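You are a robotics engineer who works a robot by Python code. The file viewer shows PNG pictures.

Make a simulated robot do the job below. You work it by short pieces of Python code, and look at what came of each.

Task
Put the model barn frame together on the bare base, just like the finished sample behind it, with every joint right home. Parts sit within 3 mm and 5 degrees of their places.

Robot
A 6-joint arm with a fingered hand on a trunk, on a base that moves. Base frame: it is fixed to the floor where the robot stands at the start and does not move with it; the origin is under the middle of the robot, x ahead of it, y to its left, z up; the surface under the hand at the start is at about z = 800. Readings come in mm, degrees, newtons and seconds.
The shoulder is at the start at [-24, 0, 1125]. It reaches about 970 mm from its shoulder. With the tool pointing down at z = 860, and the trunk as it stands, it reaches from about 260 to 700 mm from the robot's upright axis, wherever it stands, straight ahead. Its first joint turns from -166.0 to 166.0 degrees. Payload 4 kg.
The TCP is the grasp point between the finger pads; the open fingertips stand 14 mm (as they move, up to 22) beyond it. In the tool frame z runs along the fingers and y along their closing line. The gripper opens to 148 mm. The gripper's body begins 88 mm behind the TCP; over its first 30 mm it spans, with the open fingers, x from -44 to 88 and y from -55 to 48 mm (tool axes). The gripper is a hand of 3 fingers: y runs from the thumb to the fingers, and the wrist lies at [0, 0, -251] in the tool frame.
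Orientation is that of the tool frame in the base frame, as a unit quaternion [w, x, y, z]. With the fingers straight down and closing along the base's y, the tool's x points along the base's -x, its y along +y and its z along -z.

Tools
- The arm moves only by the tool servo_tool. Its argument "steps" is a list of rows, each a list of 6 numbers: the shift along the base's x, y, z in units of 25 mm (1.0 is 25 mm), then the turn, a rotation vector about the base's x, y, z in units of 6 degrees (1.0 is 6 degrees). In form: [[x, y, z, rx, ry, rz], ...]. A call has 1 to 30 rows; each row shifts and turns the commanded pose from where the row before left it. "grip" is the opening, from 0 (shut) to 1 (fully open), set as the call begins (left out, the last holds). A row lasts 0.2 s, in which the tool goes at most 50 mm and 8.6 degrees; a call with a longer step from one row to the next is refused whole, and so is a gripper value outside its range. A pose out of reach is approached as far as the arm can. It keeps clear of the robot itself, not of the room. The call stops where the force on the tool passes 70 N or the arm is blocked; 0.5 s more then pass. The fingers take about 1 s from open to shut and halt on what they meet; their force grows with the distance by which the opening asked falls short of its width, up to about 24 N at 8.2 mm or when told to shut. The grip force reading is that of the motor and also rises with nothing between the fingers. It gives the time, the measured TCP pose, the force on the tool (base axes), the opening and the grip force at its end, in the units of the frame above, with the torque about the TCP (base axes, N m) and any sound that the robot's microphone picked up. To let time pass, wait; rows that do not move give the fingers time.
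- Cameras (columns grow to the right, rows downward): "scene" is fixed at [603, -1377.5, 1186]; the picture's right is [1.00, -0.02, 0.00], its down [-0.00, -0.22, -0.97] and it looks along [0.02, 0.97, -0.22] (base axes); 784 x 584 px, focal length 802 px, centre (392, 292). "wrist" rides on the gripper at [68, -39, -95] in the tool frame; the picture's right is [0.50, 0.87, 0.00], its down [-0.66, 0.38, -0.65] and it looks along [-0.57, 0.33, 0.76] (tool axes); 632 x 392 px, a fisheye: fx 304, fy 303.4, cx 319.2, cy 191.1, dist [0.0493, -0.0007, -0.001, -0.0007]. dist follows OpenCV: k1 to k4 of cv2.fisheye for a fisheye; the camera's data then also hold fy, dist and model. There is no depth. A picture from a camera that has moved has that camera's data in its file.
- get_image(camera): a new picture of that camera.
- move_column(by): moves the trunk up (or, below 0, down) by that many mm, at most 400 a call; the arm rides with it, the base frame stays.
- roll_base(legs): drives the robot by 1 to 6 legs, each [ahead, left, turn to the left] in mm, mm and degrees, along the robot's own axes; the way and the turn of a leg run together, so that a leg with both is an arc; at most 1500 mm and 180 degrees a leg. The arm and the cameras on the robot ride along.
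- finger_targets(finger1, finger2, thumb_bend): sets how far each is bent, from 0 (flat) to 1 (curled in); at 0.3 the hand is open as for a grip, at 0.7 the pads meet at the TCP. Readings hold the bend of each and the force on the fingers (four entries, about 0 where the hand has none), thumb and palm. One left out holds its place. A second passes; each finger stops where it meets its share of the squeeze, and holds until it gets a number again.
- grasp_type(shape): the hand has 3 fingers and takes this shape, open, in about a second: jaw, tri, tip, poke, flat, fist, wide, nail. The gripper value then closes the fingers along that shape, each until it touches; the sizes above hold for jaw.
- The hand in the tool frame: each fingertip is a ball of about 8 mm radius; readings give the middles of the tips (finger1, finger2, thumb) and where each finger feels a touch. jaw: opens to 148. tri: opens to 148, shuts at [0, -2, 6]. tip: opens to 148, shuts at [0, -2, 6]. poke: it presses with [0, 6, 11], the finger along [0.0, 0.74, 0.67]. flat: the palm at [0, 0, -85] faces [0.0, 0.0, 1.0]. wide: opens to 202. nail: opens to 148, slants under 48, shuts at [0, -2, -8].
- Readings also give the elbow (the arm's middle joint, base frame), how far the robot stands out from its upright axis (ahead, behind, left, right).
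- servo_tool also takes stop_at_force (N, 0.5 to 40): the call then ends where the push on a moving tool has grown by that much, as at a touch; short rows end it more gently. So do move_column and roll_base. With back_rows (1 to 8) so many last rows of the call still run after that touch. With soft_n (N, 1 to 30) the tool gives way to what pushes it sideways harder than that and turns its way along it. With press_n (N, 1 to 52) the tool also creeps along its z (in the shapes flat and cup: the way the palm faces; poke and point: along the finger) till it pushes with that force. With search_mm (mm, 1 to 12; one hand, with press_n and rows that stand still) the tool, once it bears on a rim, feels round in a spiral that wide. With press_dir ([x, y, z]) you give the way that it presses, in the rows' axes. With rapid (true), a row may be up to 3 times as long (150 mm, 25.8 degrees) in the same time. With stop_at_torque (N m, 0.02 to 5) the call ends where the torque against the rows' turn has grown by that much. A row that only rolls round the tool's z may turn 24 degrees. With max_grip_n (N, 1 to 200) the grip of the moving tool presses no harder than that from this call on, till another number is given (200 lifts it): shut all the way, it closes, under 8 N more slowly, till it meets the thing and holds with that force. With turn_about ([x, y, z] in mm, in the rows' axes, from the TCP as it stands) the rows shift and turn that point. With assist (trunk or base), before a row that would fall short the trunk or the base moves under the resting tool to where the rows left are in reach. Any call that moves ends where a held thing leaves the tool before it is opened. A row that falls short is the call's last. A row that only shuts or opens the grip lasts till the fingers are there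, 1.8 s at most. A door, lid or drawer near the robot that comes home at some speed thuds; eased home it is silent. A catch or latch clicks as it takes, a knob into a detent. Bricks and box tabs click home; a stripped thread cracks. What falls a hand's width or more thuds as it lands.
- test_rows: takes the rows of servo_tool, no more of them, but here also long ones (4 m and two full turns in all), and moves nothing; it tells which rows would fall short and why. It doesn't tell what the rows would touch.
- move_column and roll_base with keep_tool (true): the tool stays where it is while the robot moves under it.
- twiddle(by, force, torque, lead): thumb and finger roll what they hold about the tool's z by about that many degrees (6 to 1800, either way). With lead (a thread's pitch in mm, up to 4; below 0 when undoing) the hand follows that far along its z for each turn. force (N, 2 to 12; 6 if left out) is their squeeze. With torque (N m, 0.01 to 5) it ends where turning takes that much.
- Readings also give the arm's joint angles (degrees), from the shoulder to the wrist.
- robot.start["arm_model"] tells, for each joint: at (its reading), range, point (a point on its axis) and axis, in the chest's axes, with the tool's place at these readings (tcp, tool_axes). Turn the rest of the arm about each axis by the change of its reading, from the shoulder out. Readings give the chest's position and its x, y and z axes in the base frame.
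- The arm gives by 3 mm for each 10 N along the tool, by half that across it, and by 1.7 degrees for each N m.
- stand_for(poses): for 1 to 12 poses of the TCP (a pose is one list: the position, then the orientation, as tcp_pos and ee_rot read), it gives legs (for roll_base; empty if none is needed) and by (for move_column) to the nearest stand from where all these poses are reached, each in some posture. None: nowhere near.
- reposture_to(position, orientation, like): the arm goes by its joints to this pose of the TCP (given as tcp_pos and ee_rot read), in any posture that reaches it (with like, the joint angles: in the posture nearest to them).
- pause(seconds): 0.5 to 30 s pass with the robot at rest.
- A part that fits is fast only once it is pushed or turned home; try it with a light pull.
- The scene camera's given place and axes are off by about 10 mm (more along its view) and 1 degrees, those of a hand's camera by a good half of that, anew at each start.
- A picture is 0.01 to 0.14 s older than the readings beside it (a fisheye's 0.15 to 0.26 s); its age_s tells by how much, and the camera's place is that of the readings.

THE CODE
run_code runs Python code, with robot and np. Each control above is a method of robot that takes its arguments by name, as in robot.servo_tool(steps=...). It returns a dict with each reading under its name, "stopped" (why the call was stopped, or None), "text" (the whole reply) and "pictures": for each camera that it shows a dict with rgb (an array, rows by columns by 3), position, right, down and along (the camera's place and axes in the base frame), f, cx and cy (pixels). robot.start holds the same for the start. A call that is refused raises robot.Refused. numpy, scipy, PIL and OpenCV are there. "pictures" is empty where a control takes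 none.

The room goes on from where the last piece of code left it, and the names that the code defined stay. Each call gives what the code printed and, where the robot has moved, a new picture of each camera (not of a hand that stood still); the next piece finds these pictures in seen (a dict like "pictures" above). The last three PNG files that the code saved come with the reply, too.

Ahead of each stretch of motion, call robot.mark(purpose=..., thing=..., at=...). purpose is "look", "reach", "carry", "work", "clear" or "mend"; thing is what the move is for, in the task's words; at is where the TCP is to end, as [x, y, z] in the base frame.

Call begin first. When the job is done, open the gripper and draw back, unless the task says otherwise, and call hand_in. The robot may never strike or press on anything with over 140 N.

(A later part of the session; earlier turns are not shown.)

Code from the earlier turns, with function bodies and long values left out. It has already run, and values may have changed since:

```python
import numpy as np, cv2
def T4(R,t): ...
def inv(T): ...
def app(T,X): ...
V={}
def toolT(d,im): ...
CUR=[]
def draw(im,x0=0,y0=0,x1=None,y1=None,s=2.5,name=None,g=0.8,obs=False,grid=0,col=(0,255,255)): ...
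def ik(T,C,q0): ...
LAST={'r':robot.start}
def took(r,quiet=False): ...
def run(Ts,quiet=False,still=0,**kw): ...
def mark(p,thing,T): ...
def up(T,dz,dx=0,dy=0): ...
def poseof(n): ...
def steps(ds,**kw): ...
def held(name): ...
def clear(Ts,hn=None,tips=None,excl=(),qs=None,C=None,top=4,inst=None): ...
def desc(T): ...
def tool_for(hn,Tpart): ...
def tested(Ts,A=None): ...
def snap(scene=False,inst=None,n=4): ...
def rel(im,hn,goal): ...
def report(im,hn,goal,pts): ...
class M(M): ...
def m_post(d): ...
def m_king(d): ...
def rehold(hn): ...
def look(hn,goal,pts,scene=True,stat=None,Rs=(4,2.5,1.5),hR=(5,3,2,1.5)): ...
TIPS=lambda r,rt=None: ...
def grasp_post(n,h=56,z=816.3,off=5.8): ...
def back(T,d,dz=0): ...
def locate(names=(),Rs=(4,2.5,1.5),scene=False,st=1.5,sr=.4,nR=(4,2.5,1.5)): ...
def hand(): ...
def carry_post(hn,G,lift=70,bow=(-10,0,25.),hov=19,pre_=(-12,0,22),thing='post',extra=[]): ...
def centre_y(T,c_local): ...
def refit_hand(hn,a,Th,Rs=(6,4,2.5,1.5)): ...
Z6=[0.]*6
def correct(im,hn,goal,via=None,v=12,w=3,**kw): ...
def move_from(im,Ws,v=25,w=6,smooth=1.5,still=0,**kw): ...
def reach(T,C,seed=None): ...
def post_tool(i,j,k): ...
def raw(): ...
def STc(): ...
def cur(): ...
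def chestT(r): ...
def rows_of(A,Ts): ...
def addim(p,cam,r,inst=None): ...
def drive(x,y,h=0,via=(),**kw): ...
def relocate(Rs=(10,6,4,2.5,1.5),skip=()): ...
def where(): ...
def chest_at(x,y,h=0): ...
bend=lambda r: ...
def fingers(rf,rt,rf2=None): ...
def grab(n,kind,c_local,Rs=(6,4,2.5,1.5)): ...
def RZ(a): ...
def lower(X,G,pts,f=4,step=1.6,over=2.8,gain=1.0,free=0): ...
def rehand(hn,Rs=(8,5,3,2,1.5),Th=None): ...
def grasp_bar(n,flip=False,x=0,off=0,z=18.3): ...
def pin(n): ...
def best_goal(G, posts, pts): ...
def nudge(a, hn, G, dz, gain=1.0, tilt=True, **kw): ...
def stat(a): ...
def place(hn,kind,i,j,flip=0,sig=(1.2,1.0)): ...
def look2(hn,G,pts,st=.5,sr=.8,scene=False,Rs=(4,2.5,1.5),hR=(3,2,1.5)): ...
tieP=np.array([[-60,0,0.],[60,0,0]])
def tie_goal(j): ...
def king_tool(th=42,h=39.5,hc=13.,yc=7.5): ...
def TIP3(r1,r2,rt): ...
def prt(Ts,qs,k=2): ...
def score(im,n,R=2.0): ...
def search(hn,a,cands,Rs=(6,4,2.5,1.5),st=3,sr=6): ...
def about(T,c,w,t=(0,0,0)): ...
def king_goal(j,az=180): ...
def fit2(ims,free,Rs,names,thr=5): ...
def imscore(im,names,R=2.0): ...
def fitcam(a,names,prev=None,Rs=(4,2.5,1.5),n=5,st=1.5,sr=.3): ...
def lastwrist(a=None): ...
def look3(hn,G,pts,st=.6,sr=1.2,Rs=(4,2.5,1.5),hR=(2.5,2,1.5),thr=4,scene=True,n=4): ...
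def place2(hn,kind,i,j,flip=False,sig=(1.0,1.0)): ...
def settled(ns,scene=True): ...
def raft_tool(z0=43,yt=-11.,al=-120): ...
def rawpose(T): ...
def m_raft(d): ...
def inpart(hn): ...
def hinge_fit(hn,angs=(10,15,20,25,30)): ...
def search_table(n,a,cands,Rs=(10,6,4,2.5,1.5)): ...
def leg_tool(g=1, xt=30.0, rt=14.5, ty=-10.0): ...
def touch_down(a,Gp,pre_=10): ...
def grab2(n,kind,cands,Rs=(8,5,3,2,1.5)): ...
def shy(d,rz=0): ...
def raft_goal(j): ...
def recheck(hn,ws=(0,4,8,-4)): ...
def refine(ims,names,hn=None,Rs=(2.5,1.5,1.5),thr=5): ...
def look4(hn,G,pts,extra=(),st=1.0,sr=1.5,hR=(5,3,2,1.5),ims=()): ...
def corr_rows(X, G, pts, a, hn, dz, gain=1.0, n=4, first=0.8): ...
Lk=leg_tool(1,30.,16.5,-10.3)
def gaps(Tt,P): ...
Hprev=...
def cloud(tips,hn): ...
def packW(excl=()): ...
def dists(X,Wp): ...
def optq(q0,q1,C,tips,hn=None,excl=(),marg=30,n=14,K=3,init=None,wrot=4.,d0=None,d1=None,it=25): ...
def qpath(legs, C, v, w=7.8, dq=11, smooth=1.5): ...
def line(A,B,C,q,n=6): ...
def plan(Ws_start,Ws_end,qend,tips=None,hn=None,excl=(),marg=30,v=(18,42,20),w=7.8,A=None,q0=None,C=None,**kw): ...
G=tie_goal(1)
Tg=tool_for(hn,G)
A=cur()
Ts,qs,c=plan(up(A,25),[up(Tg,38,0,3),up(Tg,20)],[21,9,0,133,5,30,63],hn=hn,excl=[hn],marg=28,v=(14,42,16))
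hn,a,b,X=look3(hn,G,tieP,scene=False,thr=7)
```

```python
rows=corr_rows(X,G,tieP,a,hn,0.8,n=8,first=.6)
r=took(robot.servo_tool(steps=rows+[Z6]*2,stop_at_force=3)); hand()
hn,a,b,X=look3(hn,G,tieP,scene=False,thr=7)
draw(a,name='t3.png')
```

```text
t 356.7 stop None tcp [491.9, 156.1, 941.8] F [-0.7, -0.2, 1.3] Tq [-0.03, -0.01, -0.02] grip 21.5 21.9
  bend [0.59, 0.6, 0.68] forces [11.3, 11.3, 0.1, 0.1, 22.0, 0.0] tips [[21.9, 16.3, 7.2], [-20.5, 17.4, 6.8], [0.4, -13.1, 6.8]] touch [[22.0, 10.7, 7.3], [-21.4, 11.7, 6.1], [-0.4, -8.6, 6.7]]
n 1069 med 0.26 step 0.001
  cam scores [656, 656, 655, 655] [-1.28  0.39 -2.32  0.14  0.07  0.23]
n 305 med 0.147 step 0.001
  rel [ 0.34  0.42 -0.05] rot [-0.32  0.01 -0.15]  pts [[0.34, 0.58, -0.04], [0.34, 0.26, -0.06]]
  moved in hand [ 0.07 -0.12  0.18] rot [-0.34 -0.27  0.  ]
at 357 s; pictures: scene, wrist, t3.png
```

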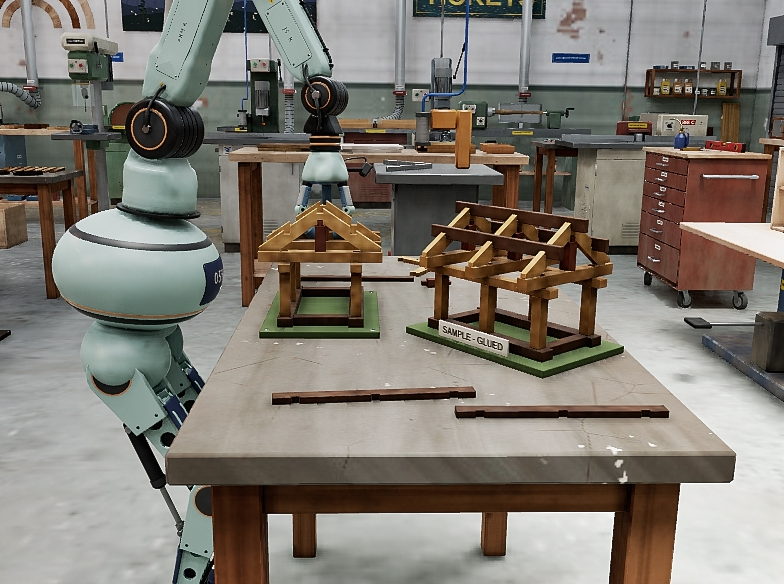

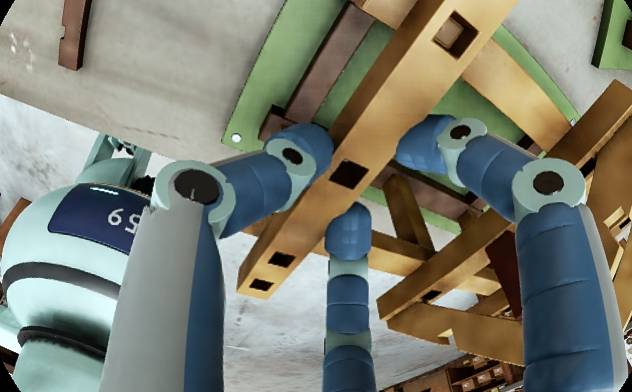

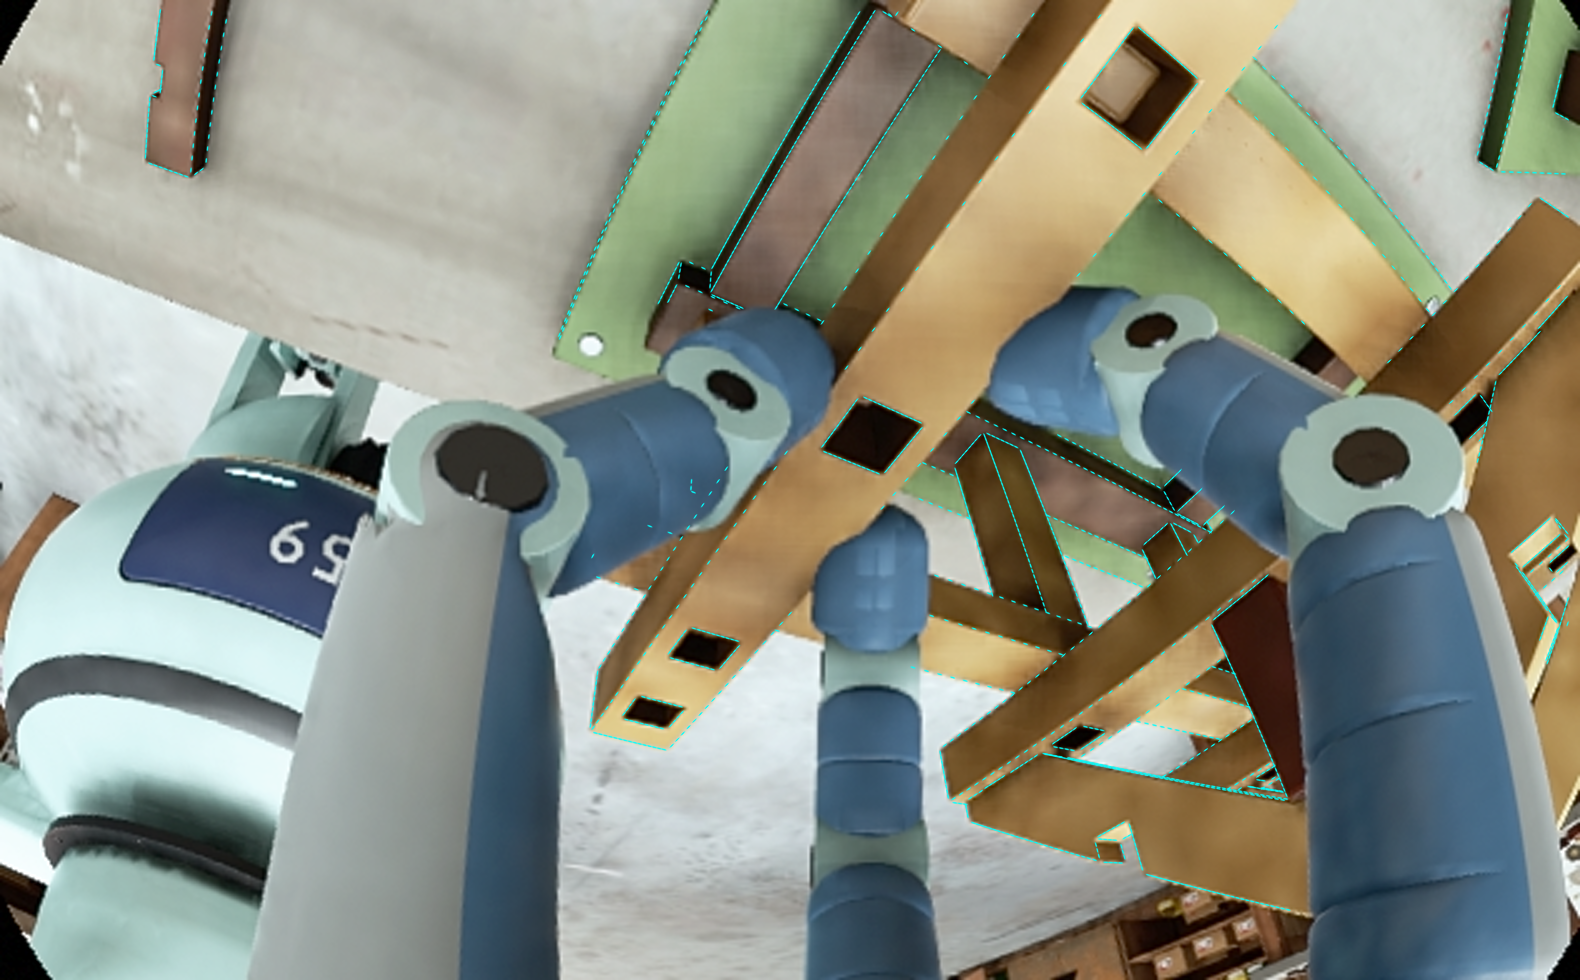

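```python
mark('clear','tie beam',cur())
fingers(46,24)
n=place2(hn,'tie',0,1); print(n)
pv=lastwrist(); a,b=snap(True); fitcam(a,[m for m in CUR if m!=n],pv,n=3); refine([a],[n]); 
print(poseof('K3').round(2))
C=chestT(LAST['r'])
for th in (34,36,38,40):
    Gp=poseof('K3')@king_tool(th,38.5,13.7)
    print(th,desc(Gp),[ (dx,ik(Gp,T4(np.eye(3),[dx,0,0])@C,[-3,70,0,30,0,100,0])[0].round().tolist()) for dx in (0,20,35)])
```

```text
t 357.9 stop None tcp [491.9, 156.3, 941.5] F [0.3, -0.5, 0.6] Tq [-0.01, 0.01, 0.0] grip 47.9 0.0
  bend [0.49, 0.49, 0.61] forces [0.0, 0.1, 0.0, 0.0, 0.1, 0.0] tips [[39.7, 24.0, 5.6], [-40.3, 24.3, 6.3], [0.5, -25.4, 6.3]] touch None
Btie01
n 1167 med 0.273 step 0.001
  cam scores [695, 693, 693] [-1.23  0.44 -2.35  0.17  0.06  0.25]
n 1556 med 0.246 step 0.002
n 1551 med 0.245 step 0.001
   Btie01 [ 0.56  0.19 -0.17 -0.56 -0.03 -0.18] [0.05, 0.09, 0.08, 0.24, 0.06, 0.04]
[[  0.    -0.18   0.98 697.07]
 [  0.     0.98   0.18 292.21]
 [ -1.     0.     0.   808.09]
 [  0.     0.     0.     1.  ]]
34 [732.39 298.76 822.37] rot [ -98.63 -118.59   36.26] [(0, [-4.0, 75.0, 0.0, 31.0, -4.0, 100.0, -5.0]), (20, [-4.0, 69.0, 0.0, 45.0, -4.0, 93.0, -5.0]), (35, [-5.0, 65.0, 0.0, 52.0, -4.0, 89.0, -4.0])]
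36 [732.72 298.82 822.45] rot [ -97.53 -117.26   38.1 ] [(0, [-4.0, 81.0, 0.0, 20.0, -4.0, 108.0, -6.0]), (20, [-5.0, 71.0, 0.0, 40.0, -4.0, 97.0, -5.0]), (35, [-5.0, 67.0, 0.0, 49.0, -4.0, 92.0, -4.0])]
38 [733.05 298.88 822.53] rot [ -96.41 -115.92   39.91] [(0, [-4.0, 85.0, 0.0, 12.0, -4.0, 113.0, -6.0]), (20, [-5.0, 74.0, 0.0, 34.0, -4.0, 102.0, -5.0]), (35, [-5.0, 70.0, 0.0, 44.0, -4.0, 96.0, -4.0])]
40 [733.38 298.94 822.59] rot [ -95.29 -114.56   41.7 ] [(0, [-5.0, 85.0, 0.0, 12.0, -5.0, 113.0, -6.0]), (20, [-5.0, 78.0, 0.0, 26.0, -4.0, 107.0, -5.0]), (35, [-5.0, 72.0, 0.0, 39.0, -4.0, 101.0, -5.0])]
at 358 s; pictures: scene, wrist
```

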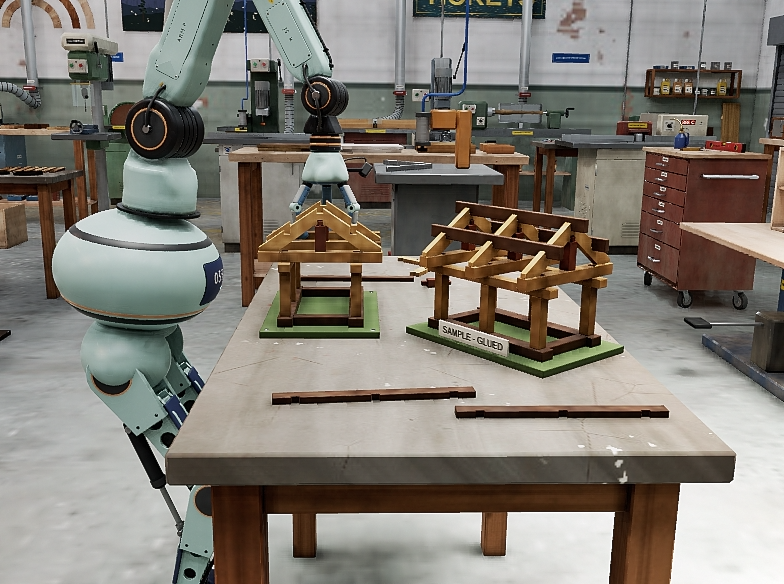

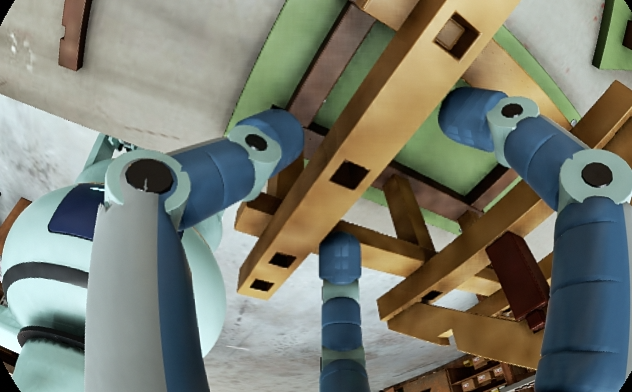

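```python
pin(n); G=king_goal(1)
for th in (33,34,35,36,40):
    Kt=king_tool(th,39.5,13.2); Tg=G@Kt; Gp=poseof('K3')@Kt
    q,e=ik(Tg,C,[8,36,0,89,-10,100,170]); q2,e2=ik(Gp,C,[-4,75,0,31,-4,100,-5]); q3,e3=ik(up(Gp,32),C,q2)
    print(th,q.round(),round(e,1),q2.round(),q3.round(),reach(Tg,C)); clear([Tg],tips=TIPS(17,19),qs=[q],top=4); clear([Gp],tips=TIPS(25,25),qs=[q2],excl=['K3'],top=3)
```

```text
33 [ 11.  41.   0.  90. -10.  98. 170.] 0.0 [-4. 74.  0. 34. -4. 98. -5.] [-4. 70.  0. 36. -4. 99. -5.] [[11, 41, 0, 90, -10, 98, 170]]
  clear: Btie01-th1 1.2 @0, Bpost11-th1 10.7 @0, Bplate10-th1 20.8 @0, Braft00-cam 43.8 @0
  clear: table-f12 1.4 @0, U3-th2 54.8 @0, R1-f11 87.1 @0
34 [ 12.  40.   0.  91. -10.  97. 170.] 0.0 [ -4.  76.   0.  30.  -4. 101.  -5.] [ -4.  71.   0.  33.  -4. 102.  -5.] [[12, 40, 0, 91, -10, 97, 170]]
  clear: Btie01-th1 1.8 @0, Bpost11-th1 11.4 @0, Bplate10-th1 21.6 @0, Braft00-cam 45.0 @0
  clear: table-f12 1.3 @0, U3-th2 55.1 @0, R1-f11 87.1 @0
35 [ 12.  39.   0.  91. -10.  96. 170.] 0.0 [ -4.  78.   0.  25.  -4. 104.  -5.] [ -4.  73.   0.  29.  -4. 104.  -5.] [[12, 39, 0, 91, -10, 96, 170]]
  clear: Btie01-th1 2.4 @0, Bpost11-th1 12.0 @0, Bplate10-th1 22.4 @0, Braft00-cam 46.2 @0
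  clear: table-f12 1.2 @0, U3-th2 55.4 @0, R1-f11 87.1 @0
36 [ 12.  39.   0.  92.  -9.  95. 170.] 0.0 [ -4.  82.   0.  17.  -4. 109.  -6.] [ -4.  76.   0.  25.  -4. 108.  -6.] [[12, 39, 0, 92, -9, 95, 170]]
  clear: Btie01-th1 3.0 @0, Bpost11-th1 12.7 @0, Bplate10-th1 22.8 @0, Braft00-cam 47.3 @0
  clear: table-f12 1.2 @0, U3-th2 55.7 @0, R1-f11 87.1 @0
40 [ 12.  36.   0.  94.  -9.  91. 170.] 0.0 [ -5.  85.   0.  12.  -5. 113.  -6.] [ -5.  81.   0.  14.  -5. 115.  -6.] [[12, 36, 0, 94, -9, 91, 170]]
  clear: Btie01-th1 5.5 @0, Bpost11-th1 15.7 @0, Bplate10-th1 24.7 @0, Braft00-f10 51.2 @0
  clear: table-f12 0.9 @0, U3-th2 57.0 @0, R1-f11 87.1 @0
at 358 s; pictures: none, as the robot has not moved
```

```python
print(where(), np.round(chest_at(187.9,265.8)[:3,3]), np.round(C[:3,3]))
Hr=up(raft_goal(1)@inv(Hprev),30,-3,10)
for bx,by in ((188,266),(215,266),(222,250),(222,285)):
    Cb=T4(np.eye(3),[bx-187.9,by-265.8,0])@C
    print('stand',bx,by,'rafter hover',ik(Hr,Cb,[-26,40,0,140,114,-91,41])[0].round(),'R1',ik(poseof('R1')@Lk,Cb,[-20,48,0,86,-4,40,49])[0].round())
    for th in ((35,) if bx<200 else (40,)):
      for al in (0,-120,120):
        Kt=king_tool(th,38.5,13.7)@RZ(al); Tg=G@Kt; Gp=poseof('K3')@Kt
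        print('  ',th,al,reach(Gp,Cb),reach(Tg,Cb))
        if by==266:
            tp=TIPS(18,18); clear([Tg],tips=tp,top=3); clear([Gp],tips=TIPS(25,25),excl=['K3'],top=3)
            print('     cam at pick',(app(Gp,[73,-42,-103])[2]-V['tz']).round(),' at place',app(Tg,[73,-42,-103]).round())
```

```text
(np.float64(189.5703513796361), np.float64(266.0870430769082), np.float64(0.2910421922476337)) [ 133.  266. 1130.] [ 135.  267. 1127.]
stand 188 266 rafter hover [-29.  37.   0. 139. 114. -89.  39.] R1 [-20.  48.   0.  86.  -4.  39.  49.]
   35 0 [[-4, 77, 0, 27, -4, 103, -5]] [[12, 39, 0, 91, -10, 96, 170]]
  clear: Btie01-th1 2.2 @0, Bpost11-th1 11.7 @0, Bplate10-th1 22.1 @0
  clear: table-f12 1.7 @0, U3-th2 55.1 @0, R1-f11 86.5 @0
     cam at pick 132.0  at place [ 617.   83. 1000.]
   35 -120 [[-4, 77, 0, 27, -4, 103, -125]] [[12, 39, 0, 91, -10, 96, 50]]
  clear: Btie01-f11 2.2 @0, Bpost11-f11 11.7 @0, Bplate10-f11 22.1 @0
  clear: table-th2 1.7 @0, U3-f12 55.1 @0, R1-f21 86.5 @0
     cam at pick 132.0  at place [ 613.  228. 1000.]
   35 120 [[-4, 77, 0, 27, -4, 103, 115]] [[12, 39, 0, 91, -10, 96, -70]]
  clear: Btie01-f21 2.2 @0, Bpost11-f21 11.7 @0, Bplate10-f21 22.1 @0
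  clear: table-th2 1.7 @0, U3-f22 55.1 @0, R1-th1 86.5 @0
     cam at pick 59.0  at place [ 543.  154. 1104.]
stand 215 266 rafter hover [-32.  37.   0. 143. 116. -87.  42.] R1 [-20.  45.   0.  92.  -5.  36.  50.]
   40 0 [[-5, 75, 0, 34, -4, 104, -5]] [[13, 33, 0, 101, -9, 88, 170]]
  clear: Btie01-th1 5.2 @0, Bpost11-th1 15.4 @0, Bplate10-th1 24.5 @0
  clear: table-f12 1.4 @0, U3-th2 56.7 @0, R1-f11 86.6 @0
     cam at pick 129.0  at place [ 615.   82. 1011.]
   40 -120 [[-5, 75, 0, 34, -4, 104, -125]] [[13, 33, 0, 101, -9, 88, 50]]
  clear: Btie01-f11 5.2 @0, Bpost11-f11 15.4 @0, Bplate10-f11 24.5 @0
  clear: table-th2 1.4 @0, U3-f12 56.7 @0, R1-f21 86.6 @0
     cam at pick 130.0  at place [ 611.  228. 1010.]
   40 120 [[-5, 75, 0, 34, -4, 104, 115]] [[13, 33, 0, 101, -9, 88, -70]]
  clear: Btie01-f21 5.2 @0, Bpost11-f21 15.4 @0, Bplate10-f21 24.5 @0
  clear: table-th2 1.4 @0, U3-f22 56.7 @0, R1-th1 86.6 @0
     cam at pick 48.0  at place [ 532.  153. 1107.]
stand 222 250 rafter hover [-35.  37.   0. 142. 120. -88.  42.] R1 [-22.  45.   0.  92.  -5.  36.  52.]
   40 0 [[-6, 73, 0, 38, -3, 102, -3]] [[11, 32, 0, 103, -8, 87, 171]]
   40 -120 [[-6, 73, 0, 38, -3, 102, -123]] [[11, 32, 0, 103, -8, 87, 51]]
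   40 120 [[-6, 73, 0, 38, -3, 101, 117]] [[11, 32, 0, 103, -8, 87, -69]]
stand 222 285 rafter hover [-29.  37.   0. 146. 114. -86.  45.] R1 [-19.  44.   0.  95.  -4.  34.  48.]
   40 0 [[-3, 72, 0, 40, -5, 100, -6]] [[15, 33, 0, 101, -11, 87, 169]]
   40 -120 [[-3, 72, 0, 40, -5, 100, -126]] [[15, 33, 0, 101, -11, 87, 49]]
   40 120 [[-3, 72, 0, 40, -5, 100, 114]] [[15, 33, 0, 101, -11, 87, -71]]
at 358 s; pictures: none, as the robot has not moved
```

```python
Kt=king_tool(35,38.5,13.5)@RZ(-120); Gp=poseof('K3')@Kt; A=cur()
Ts,qs,c=plan(up(A,30),[up(Gp,50,-6),up(Gp,30,-2)],[-4,72,0,30,-4,103,-125],tips=TIPS(30,25),marg=34,v=(15,45,22)); ok=tested(Ts); prt(Ts,qs,3)
print(robot.test_rows(steps=rows_of(A,[Ts[i] for i in range(3,len(Ts),3)]+[Ts[-1],Gp,up(Gp,-2,3)]))['text'][:400])
```

```text
cost 35816 ends 15.2 35.1
  rows 33 min [  -4.    5.    0.   32.   -4.   29. -125.] max [ 18.  72.   0. 135.  12. 103.  73.] end [  -4.   72.    0.   32.   -4.  103. -125.]
  clear: Btie01-f12 15.3 @0, K3-th2 16.6 @30, Bpost11-f12 29.8 @1, table-f22 30.1 @30, Bpost-11-f22 37.3 @0, Bplate10-f12 37.7 @0
  test: every row is in reach
[[ 493  155  945    0   -5 -100   18    8    0  135   -1   29   73]
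 [ 504  164  975   -1   -2 -100   17    5    0  130    1   37   62]
 [ 532  187  987   -6    6 -100   15    8    0  123    6   45   38]
 [ 559  208  990  -12   13  -98   13   13    0  116   10   52   16]
 [ 584  225  983  -20   19  -96   11   20    0  107   11   60   -6]
 [ 609  239  967  -30   21  -93   10   28    0   98   12   67  -26]
 [ 632  251  947  -40   21  -89    7   36    0   87   10   75  -45]
 [ 655  262  929  -49   17  -86    5   44    0   76    8   83  -64]
 [ 680  274  911  -54    9  -83    2   52    0   64    5   90  -83]
 [ 704  285  893  -57    0  -82   -1   60    0   51    1   96 -103]
 [ 725  297  873  -57   -9  -82   -4   68    0   38   -3  102 -123]]
every row is in reach
fingertips at the last pose, as now bent (base frame): [[694.0, 292.0, 845.0], [742.0, 341.0, 805.0], [745.0, 278.0, 811.0]]
at 358 s; pictures: scene, wrist
```

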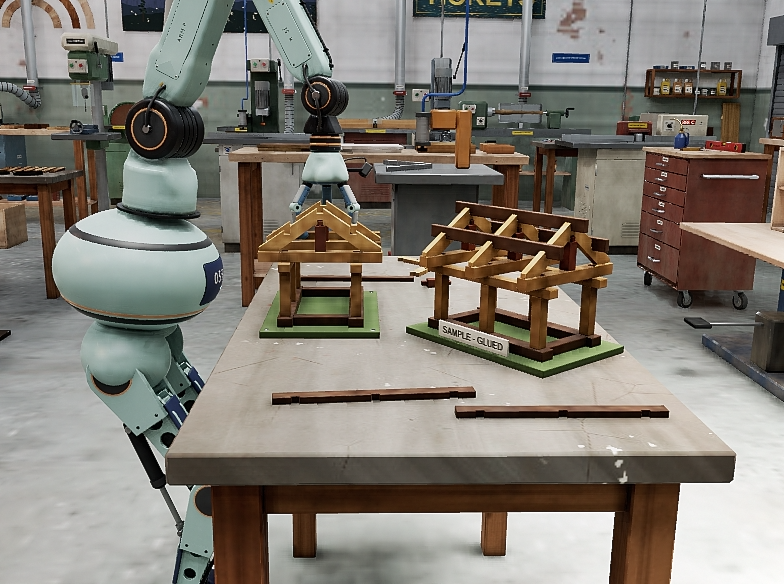

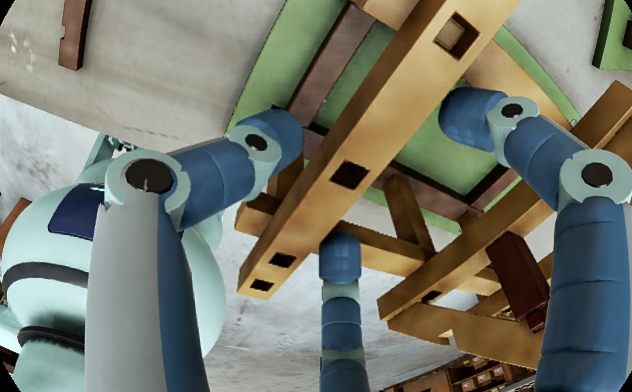

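```python
mark('reach','king post',Gp)
r=run(Ts[:5])
r=took(robot.servo_tool(steps=rows_of(Ts[4],Ts[5:])+[Z6]*2,grip=0.235)); hand()
old={k:V[k] for k in ('K3.x','K3.y','K3.a')}
a=locate(['K3'],Rs=(6,4,2.5,1.5),nR=(6,4,2.5,1.5)); print({k:round(V[k]-old[k],2) for k in old}, LAST['r']['joint angles'])
draw(a,name='k3.png')
```

```text
t 359.4 stop None tcp [512.5, 170.9, 982.1] F [0.3, 0.4, -0.7] Tq [-0.03, -0.04, 0.0] grip 47.6 0.0
t 365.4 stop None tcp [728.6, 299.0, 855.1] F [-0.5, 0.4, 0.1] Tq [0.0, 0.03, 0.04] grip 34.9 0.0
  bend [0.61, 0.61, 0.61] forces [0.0, 0.0, 0.1, 0.0, 0.0, 0.0] tips [[21.8, 13.4, 6.8], [-22.0, 12.4, 6.3], [0.1, -26.4, 6.3]] touch None
n 478 med 0.118 step 0.002
im212.0=0.16(0.16)  im212.1=1.44(0.10)  im212.2=1.06(0.19)  im212.3=-0.23(0.05)  im212.4=0.19(0.03)  im212.5=-0.08(0.04)
n 149 med 0.144 step 0.001
K3.x=718.72(0.06)  K3.y=296.69(0.04)  K3.a=10.35(0.12)
{'K3.x': np.float64(0.02), 'K3.y': np.float64(0.47), 'K3.a': np.float64(-0.14)} [-4.4, 72.6, 0.0, 31.3, -3.9, 103.4, -125.5]
at 365 s; pictures: scene, wrist, k3.png
```

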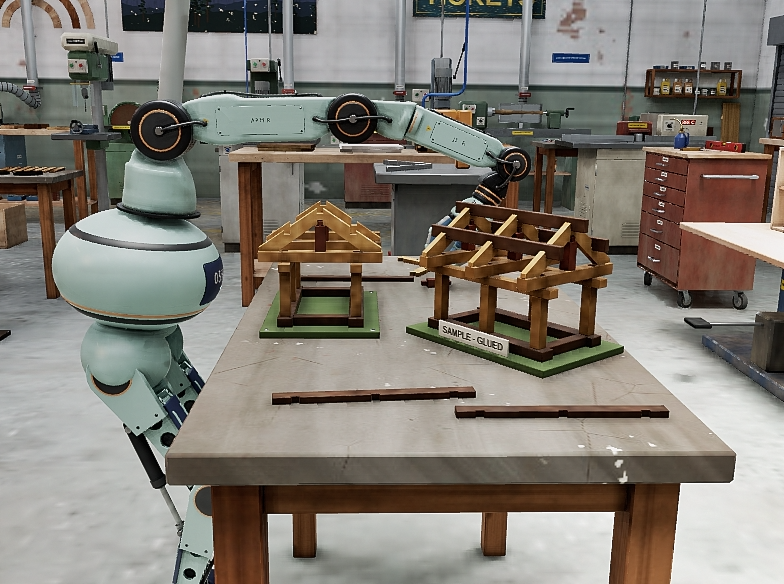

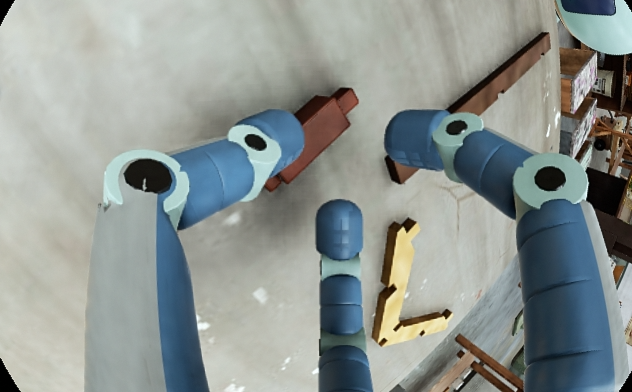

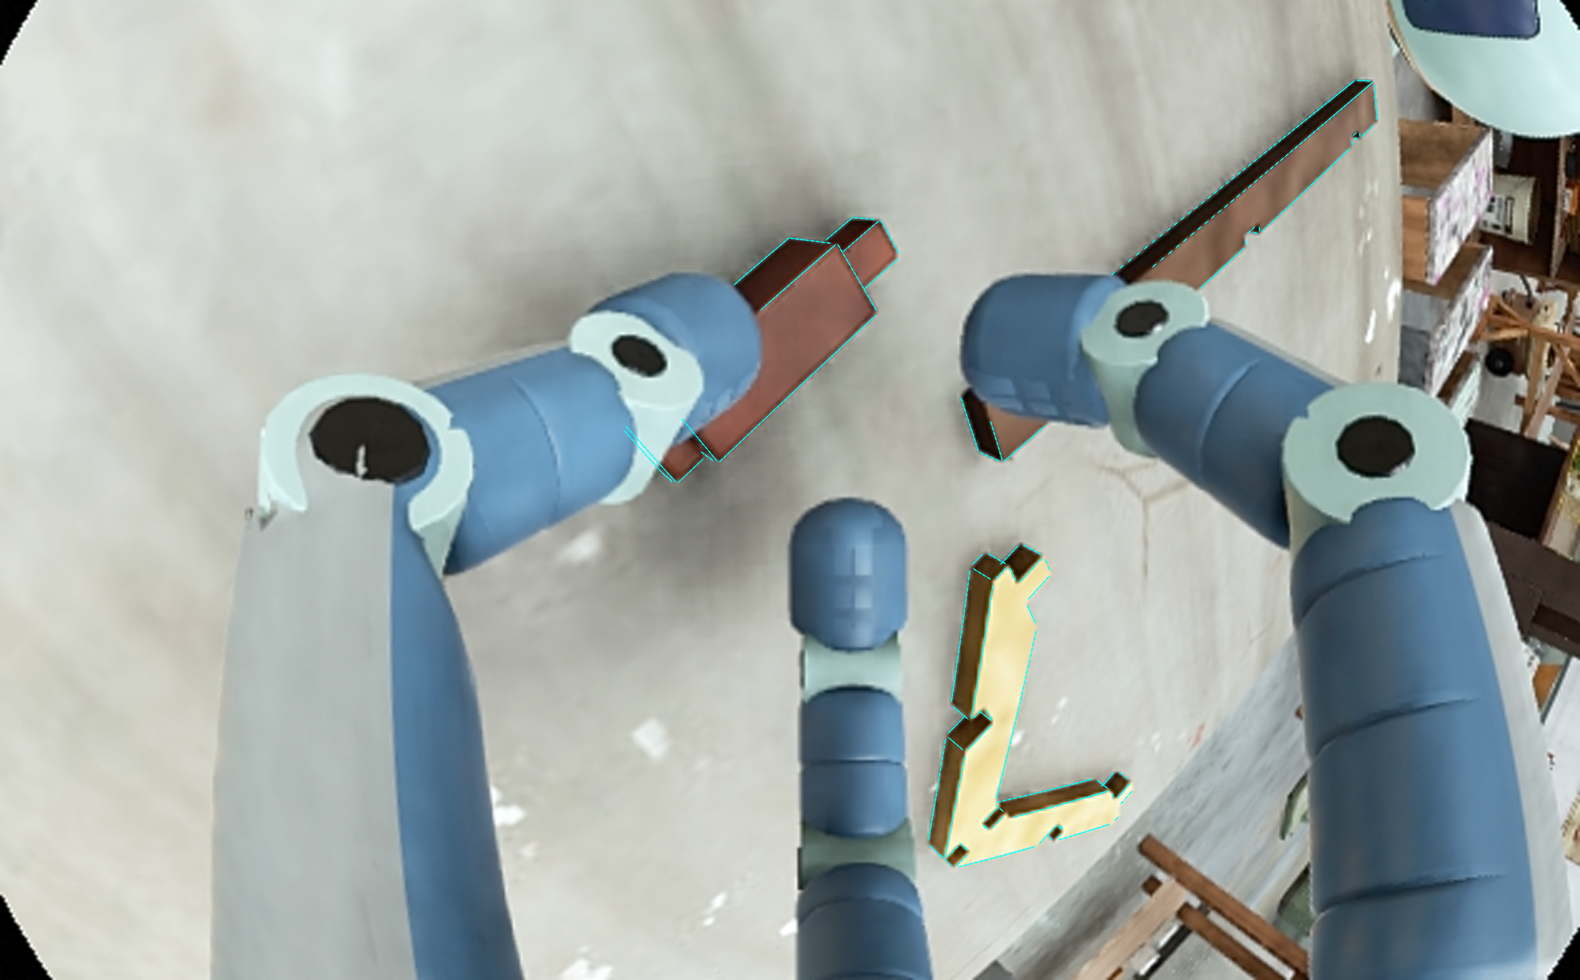

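```python
Gp=poseof('K3')@Kt
r=move_from(a,[up(Gp,10),Gp],v=[20,10],still=2,stop_at_force=6); hand()
pv=lastwrist(); a=snap(); fitcam(a,list(CUR),pv,n=3); Tt=toolT(V,a); print(desc(inv(Gp)@Tt), app(inv(poseof('K3'))@Tt,LAST['r']['fingertips']).round(1).tolist(),(app(Tt,LAST['r']['fingertips'])[:,2]-V['tz']).round(1))
draw(a,200,50,480,260,s=5,name='k3.png')
```

```text
t 367.3 stop None tcp [735.8, 298.8, 824.8] F [-0.1, 0.4, 0.4] Tq [0.01, -0.02, 0.01] grip 34.9 0.1
  bend [0.61, 0.61, 0.61] forces [0.0, 0.0, 0.1, 0.0, 0.0, 0.1] tips [[21.8, 13.4, 6.8], [-22.0, 12.4, 6.3], [0.1, -26.4, 6.3]] touch None
n 736 med 0.141 step 0.004
  cam scores [546, 546, 546] [ 1.36  1.52  0.99 -0.1   0.08 -0.04]
[-0.23 -1.02 -1.57] rot [0.2  0.37 0.07] [[-24.2, -0.1, 12.8], [-2.3, 20.9, 44.4], [-2.4, -23.7, 44.7]] [33.2 11.3 11.4]
at 367 s; pictures: scene, wrist, k3.png
```

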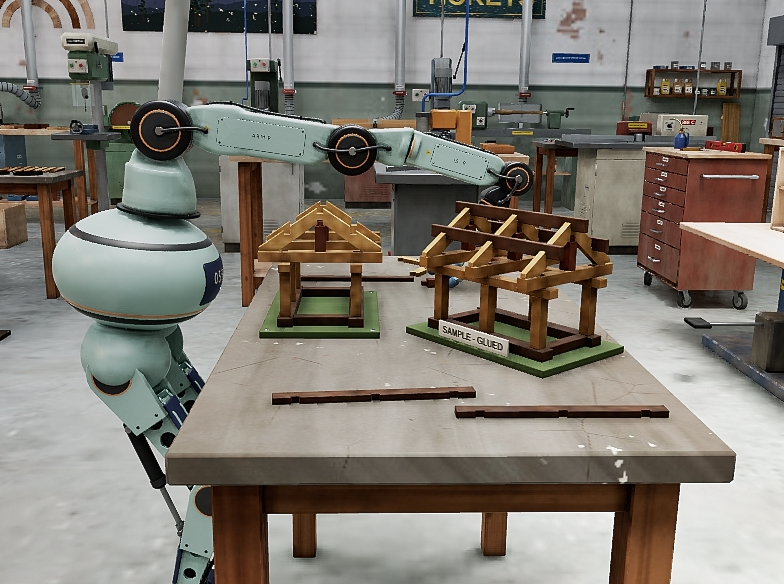

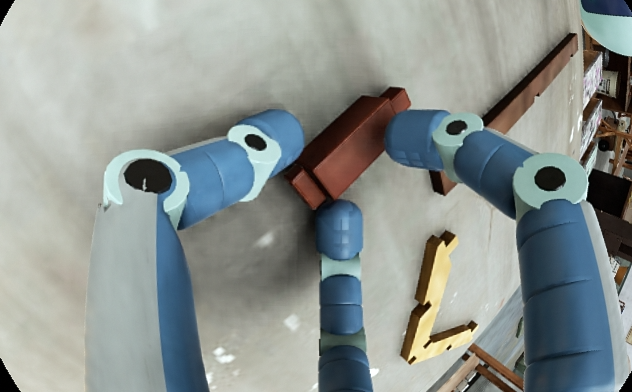

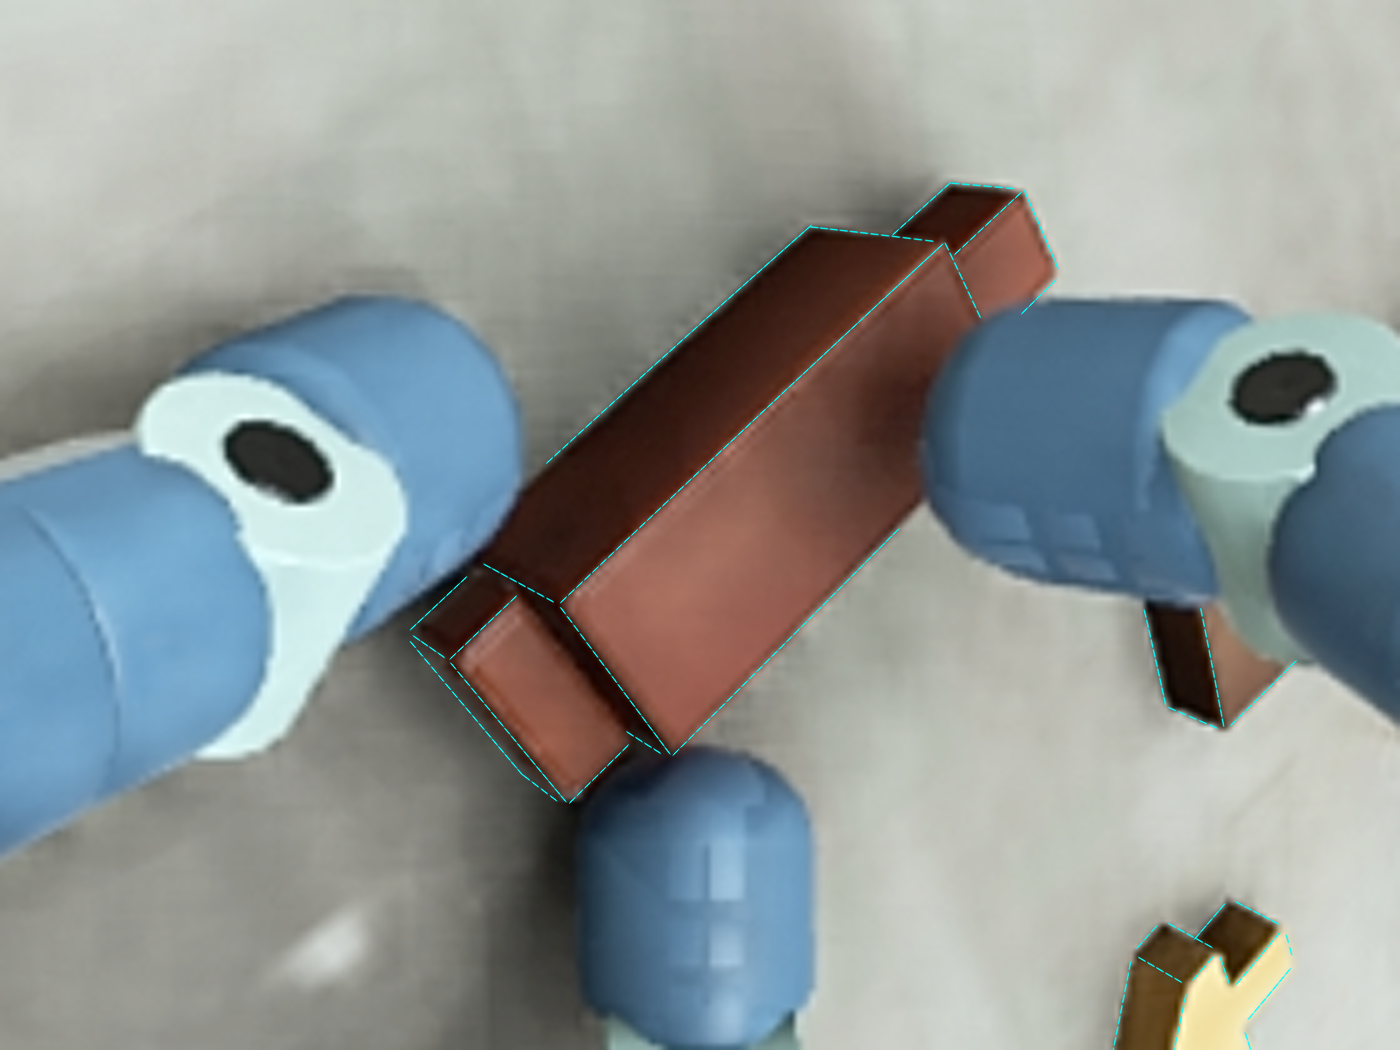

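```python
d=Gp[:3,3]-Tt[:3,3]+poseof('K3')[:3,:3]@[0,0.4,-0.3]; print(d)
r=steps([list(STc()[:3,:3].T@d),[0,0,0]])
pv=lastwrist(); a=snap(); fitcam(a,list(CUR),pv,n=2); Tt=toolT(V,a); tp=app(inv(poseof('K3'))@Tt,LAST['r']['fingertips']); print(tp.round(1).tolist())
if 41<tp[1:,2].mean()<43.9:
    fingers(17.5,11.8,11.3)
    hn,a=grab2('K3','king',[lambda T:T]+[(lambda T,w=w,dz=dz: about(T,[0,0,38],w)@T4(np.eye(3),[-1.5,0,dz])) for w in ([0,0,0],[8,0,0],[-8,0,0],[0,0,8],[0,0,-8],[0,6,0],[0,-6,0]) for dz in (-3.5,)])
draw(a,200,50,480,260,s=5,name='k3.png')
```

```text
[-1.97  0.83 -0.88]
t 368.1 stop None tcp [731.6, 298.8, 824.6] F [-0.3, 0.6, -0.4] Tq [0.01, 0.0, -0.01] grip 34.9 0.1
n 730 med 0.134 step 0.003
  cam scores [536, 535] [ 0.2   2.1   1.02 -0.13  0.16 -0.02]
[[-23.1, 1.5, 9.9], [-1.2, 22.5, 41.5], [-1.3, -22.2, 41.9]]
t 369.4 stop None tcp [731.6, 298.7, 824.6] F [-0.8, 0.3, -0.2] Tq [-0.02, -0.02, 0.02] grip 12.7 8.3
  bend [0.64, 0.63, 0.67] forces [0.0, 8.4, 0.0, 0.0, 8.4, 0.0] tips [[17.0, 10.8, 6.2], [-14.2, 12.8, 9.6], [0.0, -12.1, 5.4]] touch [None, [-12.7, 8.2, 7.7], [-1.2, -6.4, 5.8]]
n 483 med 0.111 step 0.0
  cam scores [394, 394] [ 0.19  1.58  0.83 -0.14  0.1  -0.02]
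  scores [122, 117, 31, 30, 26, 21, 18, 14]
n 153 med 0.159 step 0.003
  shifted [ 0.14 -3.84 -3.47] rot [-9.15 -0.86 -1.58] z 22.904843049612396
  tips in part [[-20.4, 1.4, 19.3], [-2.6, 15.9, 40.8], [-5.3, -12.9, 38.9]] touch [None, [-3.5, 10.9, 42.0], [-6.2, -7.1, 38.1]]
at 369 s; pictures: scene, wrist, k3.png
```

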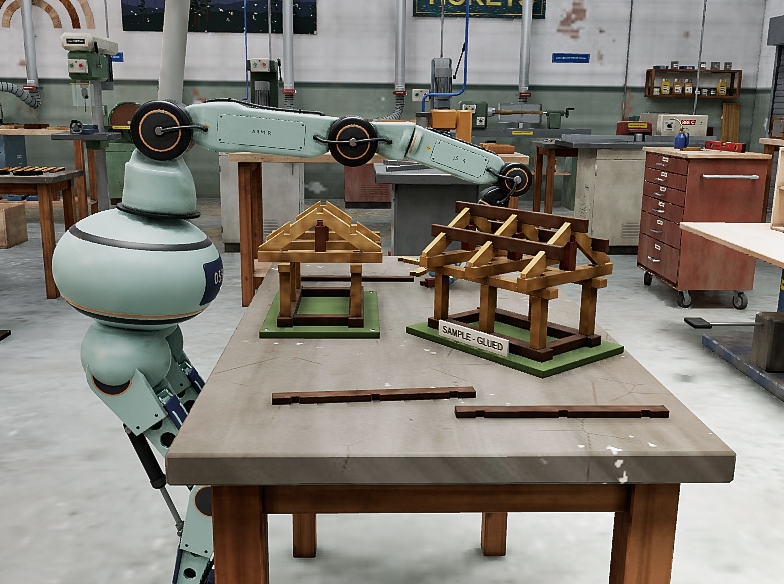

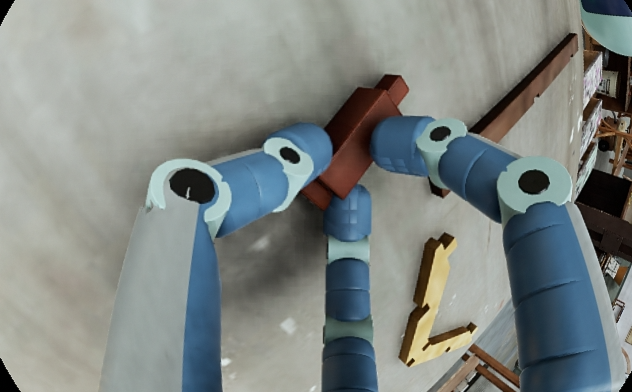

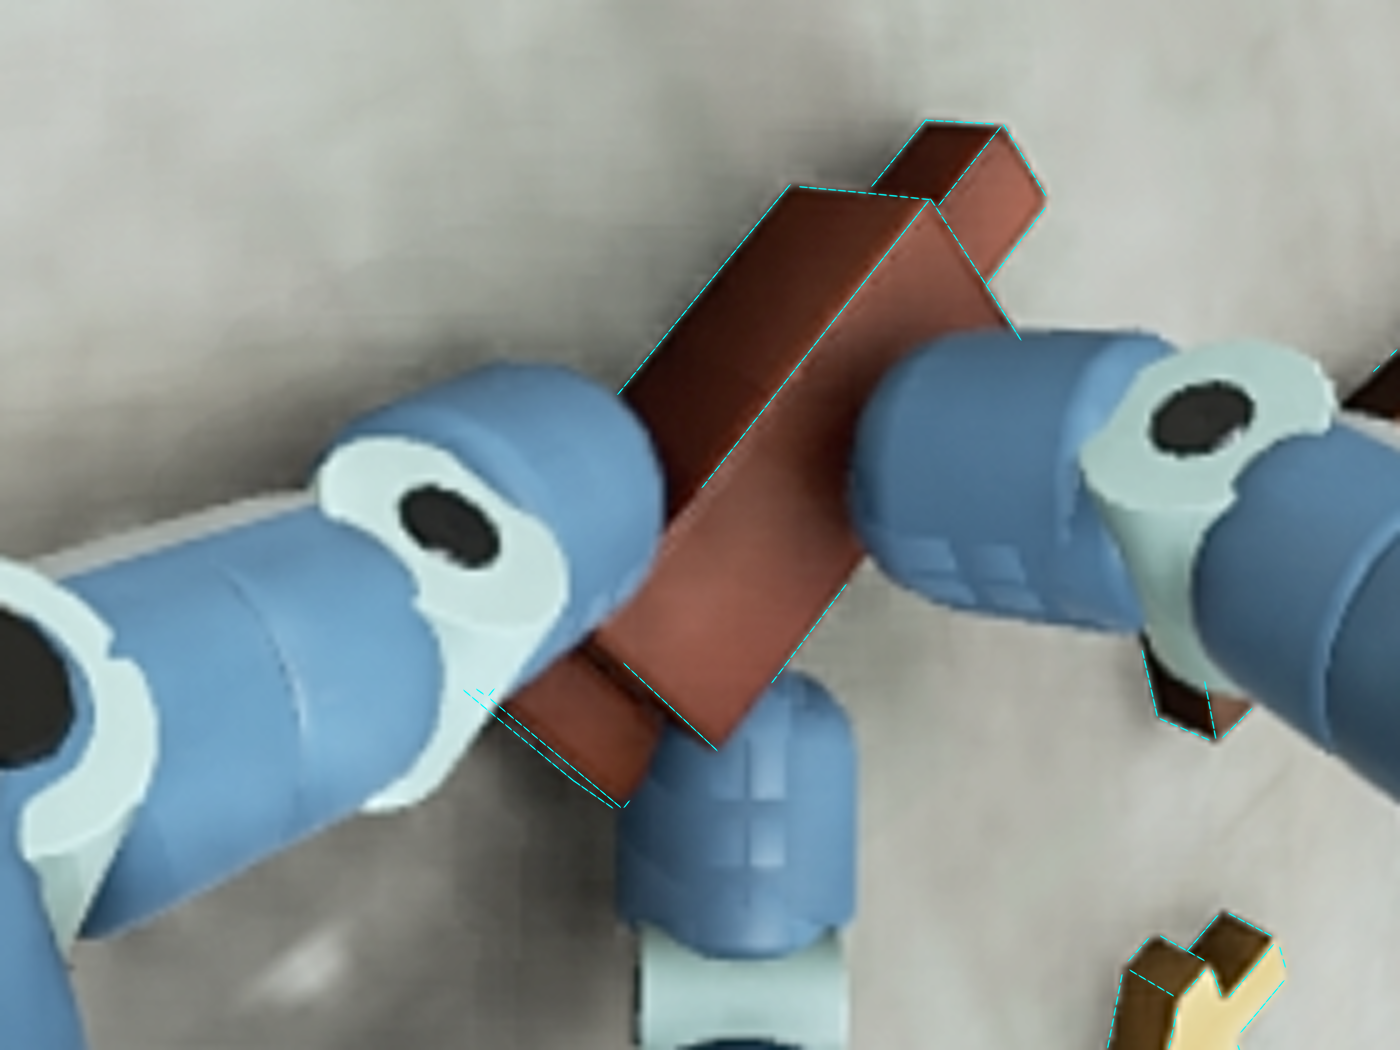

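```python
G=king_goal(1); Tg=tool_for(hn,G); A=cur(); C=chestT(LAST['r'])
qg,e=ik(up(Tg,23),C,[12,39,0,91,-10,96,50]); print(qg.round(),e); clear([Tg],hn,excl=[hn],top=5)
Ts,qs,c=plan(up(A,25,-3),[up(Tg,42,0,3),up(Tg,23)],qg,hn=hn,excl=[hn],marg=34,v=(14,42,16),w=7.6); ok=tested(Ts); prt(Ts,qs,3)
if ok and c>8:
    mark('carry','king post',Tg)
    k=len(Ts)-26; k=max(k,4)
    r=run(Ts[:k]); hand()
    Hprev=held(hn).copy(); hn=rehold(hn); a=snap()
    H=search(hn,a,[T4(np.eye(3),d)@about(Hprev,[0,0,40],[0,w,0]) for w in (0,5,-5) for d in ([0,0,0],[-1.5,-1,0],[-2.5,-1.5,-1])],Rs=(3,2,1.5),st=1.5,sr=4); inpart(hn); print(desc(inv(Hprev)@H))
    draw(a,200,50,480,260,s=5,name='k3.png')
```

```text
[  9.  35.   0.  94. -14.  96.  58.] 1.028766974768706e-12
  clear: Btie01-held -5.0 @0, Btie01-f11 3.9 @0, Bpost11-f11 13.7 @0, Bplate10-f11 23.6 @0, Bplate10-held 44.6 @0
  cost 28217 ends 22.6 27.0
  rows 30 min [  -5.   34.    0.   27.  -14.   96. -125.] max [  9.  77.   0.  94.  -4. 103.  58.] end [  9.  35.   0.  94. -14.  96.  58.]
  clear: Btie01-held 10.0 @27, Btie01-f11 26.9 @27, table-held 29.3 @0, table-f22 30.9 @0, Bpost11-f11 36.6 @27, Bplate10-f11 45.9 @27
  test: every row is in reach
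[[ 732  298  827  -56  -11  -82   -4   77    0   27   -4  103 -125]
 [ 720  291  861  -58  -14  -80   -5   69    0   37   -6  102 -114]
 [ 698  276  888  -61  -19  -77   -5   63    0   47   -9  101  -92]
 [ 672  260  909  -64  -24  -73   -4   58    0   56  -11  100  -70]
 [ 646  243  931  -67  -26  -70   -3   53    0   64  -13   99  -48]
 [ 618  229  960  -71  -26  -66   -2   48    0   71  -14  101  -26]
 [ 589  215  992  -75  -25  -62   -1   44    0   77  -14  102   -5]
 [ 560  199 1017  -78  -21  -59    2   39    0   82  -14  103   16]
 [ 533  179 1025  -80  -17  -58    5   36    0   88  -14  102   37]
 [ 507  159 1018  -80  -13  -58    8   34    0   93  -14   98   57]]
t 370.5 stop None tcp [718.2, 291.8, 862.3] F [-0.3, 0.6, 0.4] Tq [0.0, -0.05, -0.02] grip 12.3 8.6
  bend [0.64, 0.63, 0.67] forces [0.0, 8.4, 0.1, 0.0, 8.3, 0.0] tips [[17.0, 10.8, 6.2], [-14.2, 12.8, 9.6], [-0.1, -11.5, 4.7]] touch [None, [-12.1, 8.7, 7.9], [-1.9, -6.9, 6.5]]
  scores [118, 118, 115, 89, 32, 16, 11, 10, 6]
n 161 med 0.196 step 0.019
  tips in part [[-19.1, -1.5, 19.1], [-3.2, 14.5, 41.0], [-3.3, -14.0, 38.8]] touch [None, [-3.8, 9.6, 41.4], [-2.9, -8.8, 38.0]]
[-1.39  0.27  0.1 ] rot [-1.28  0.24 -6.7 ]
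at 371 s; pictures: scene, wrist, k3.png
```

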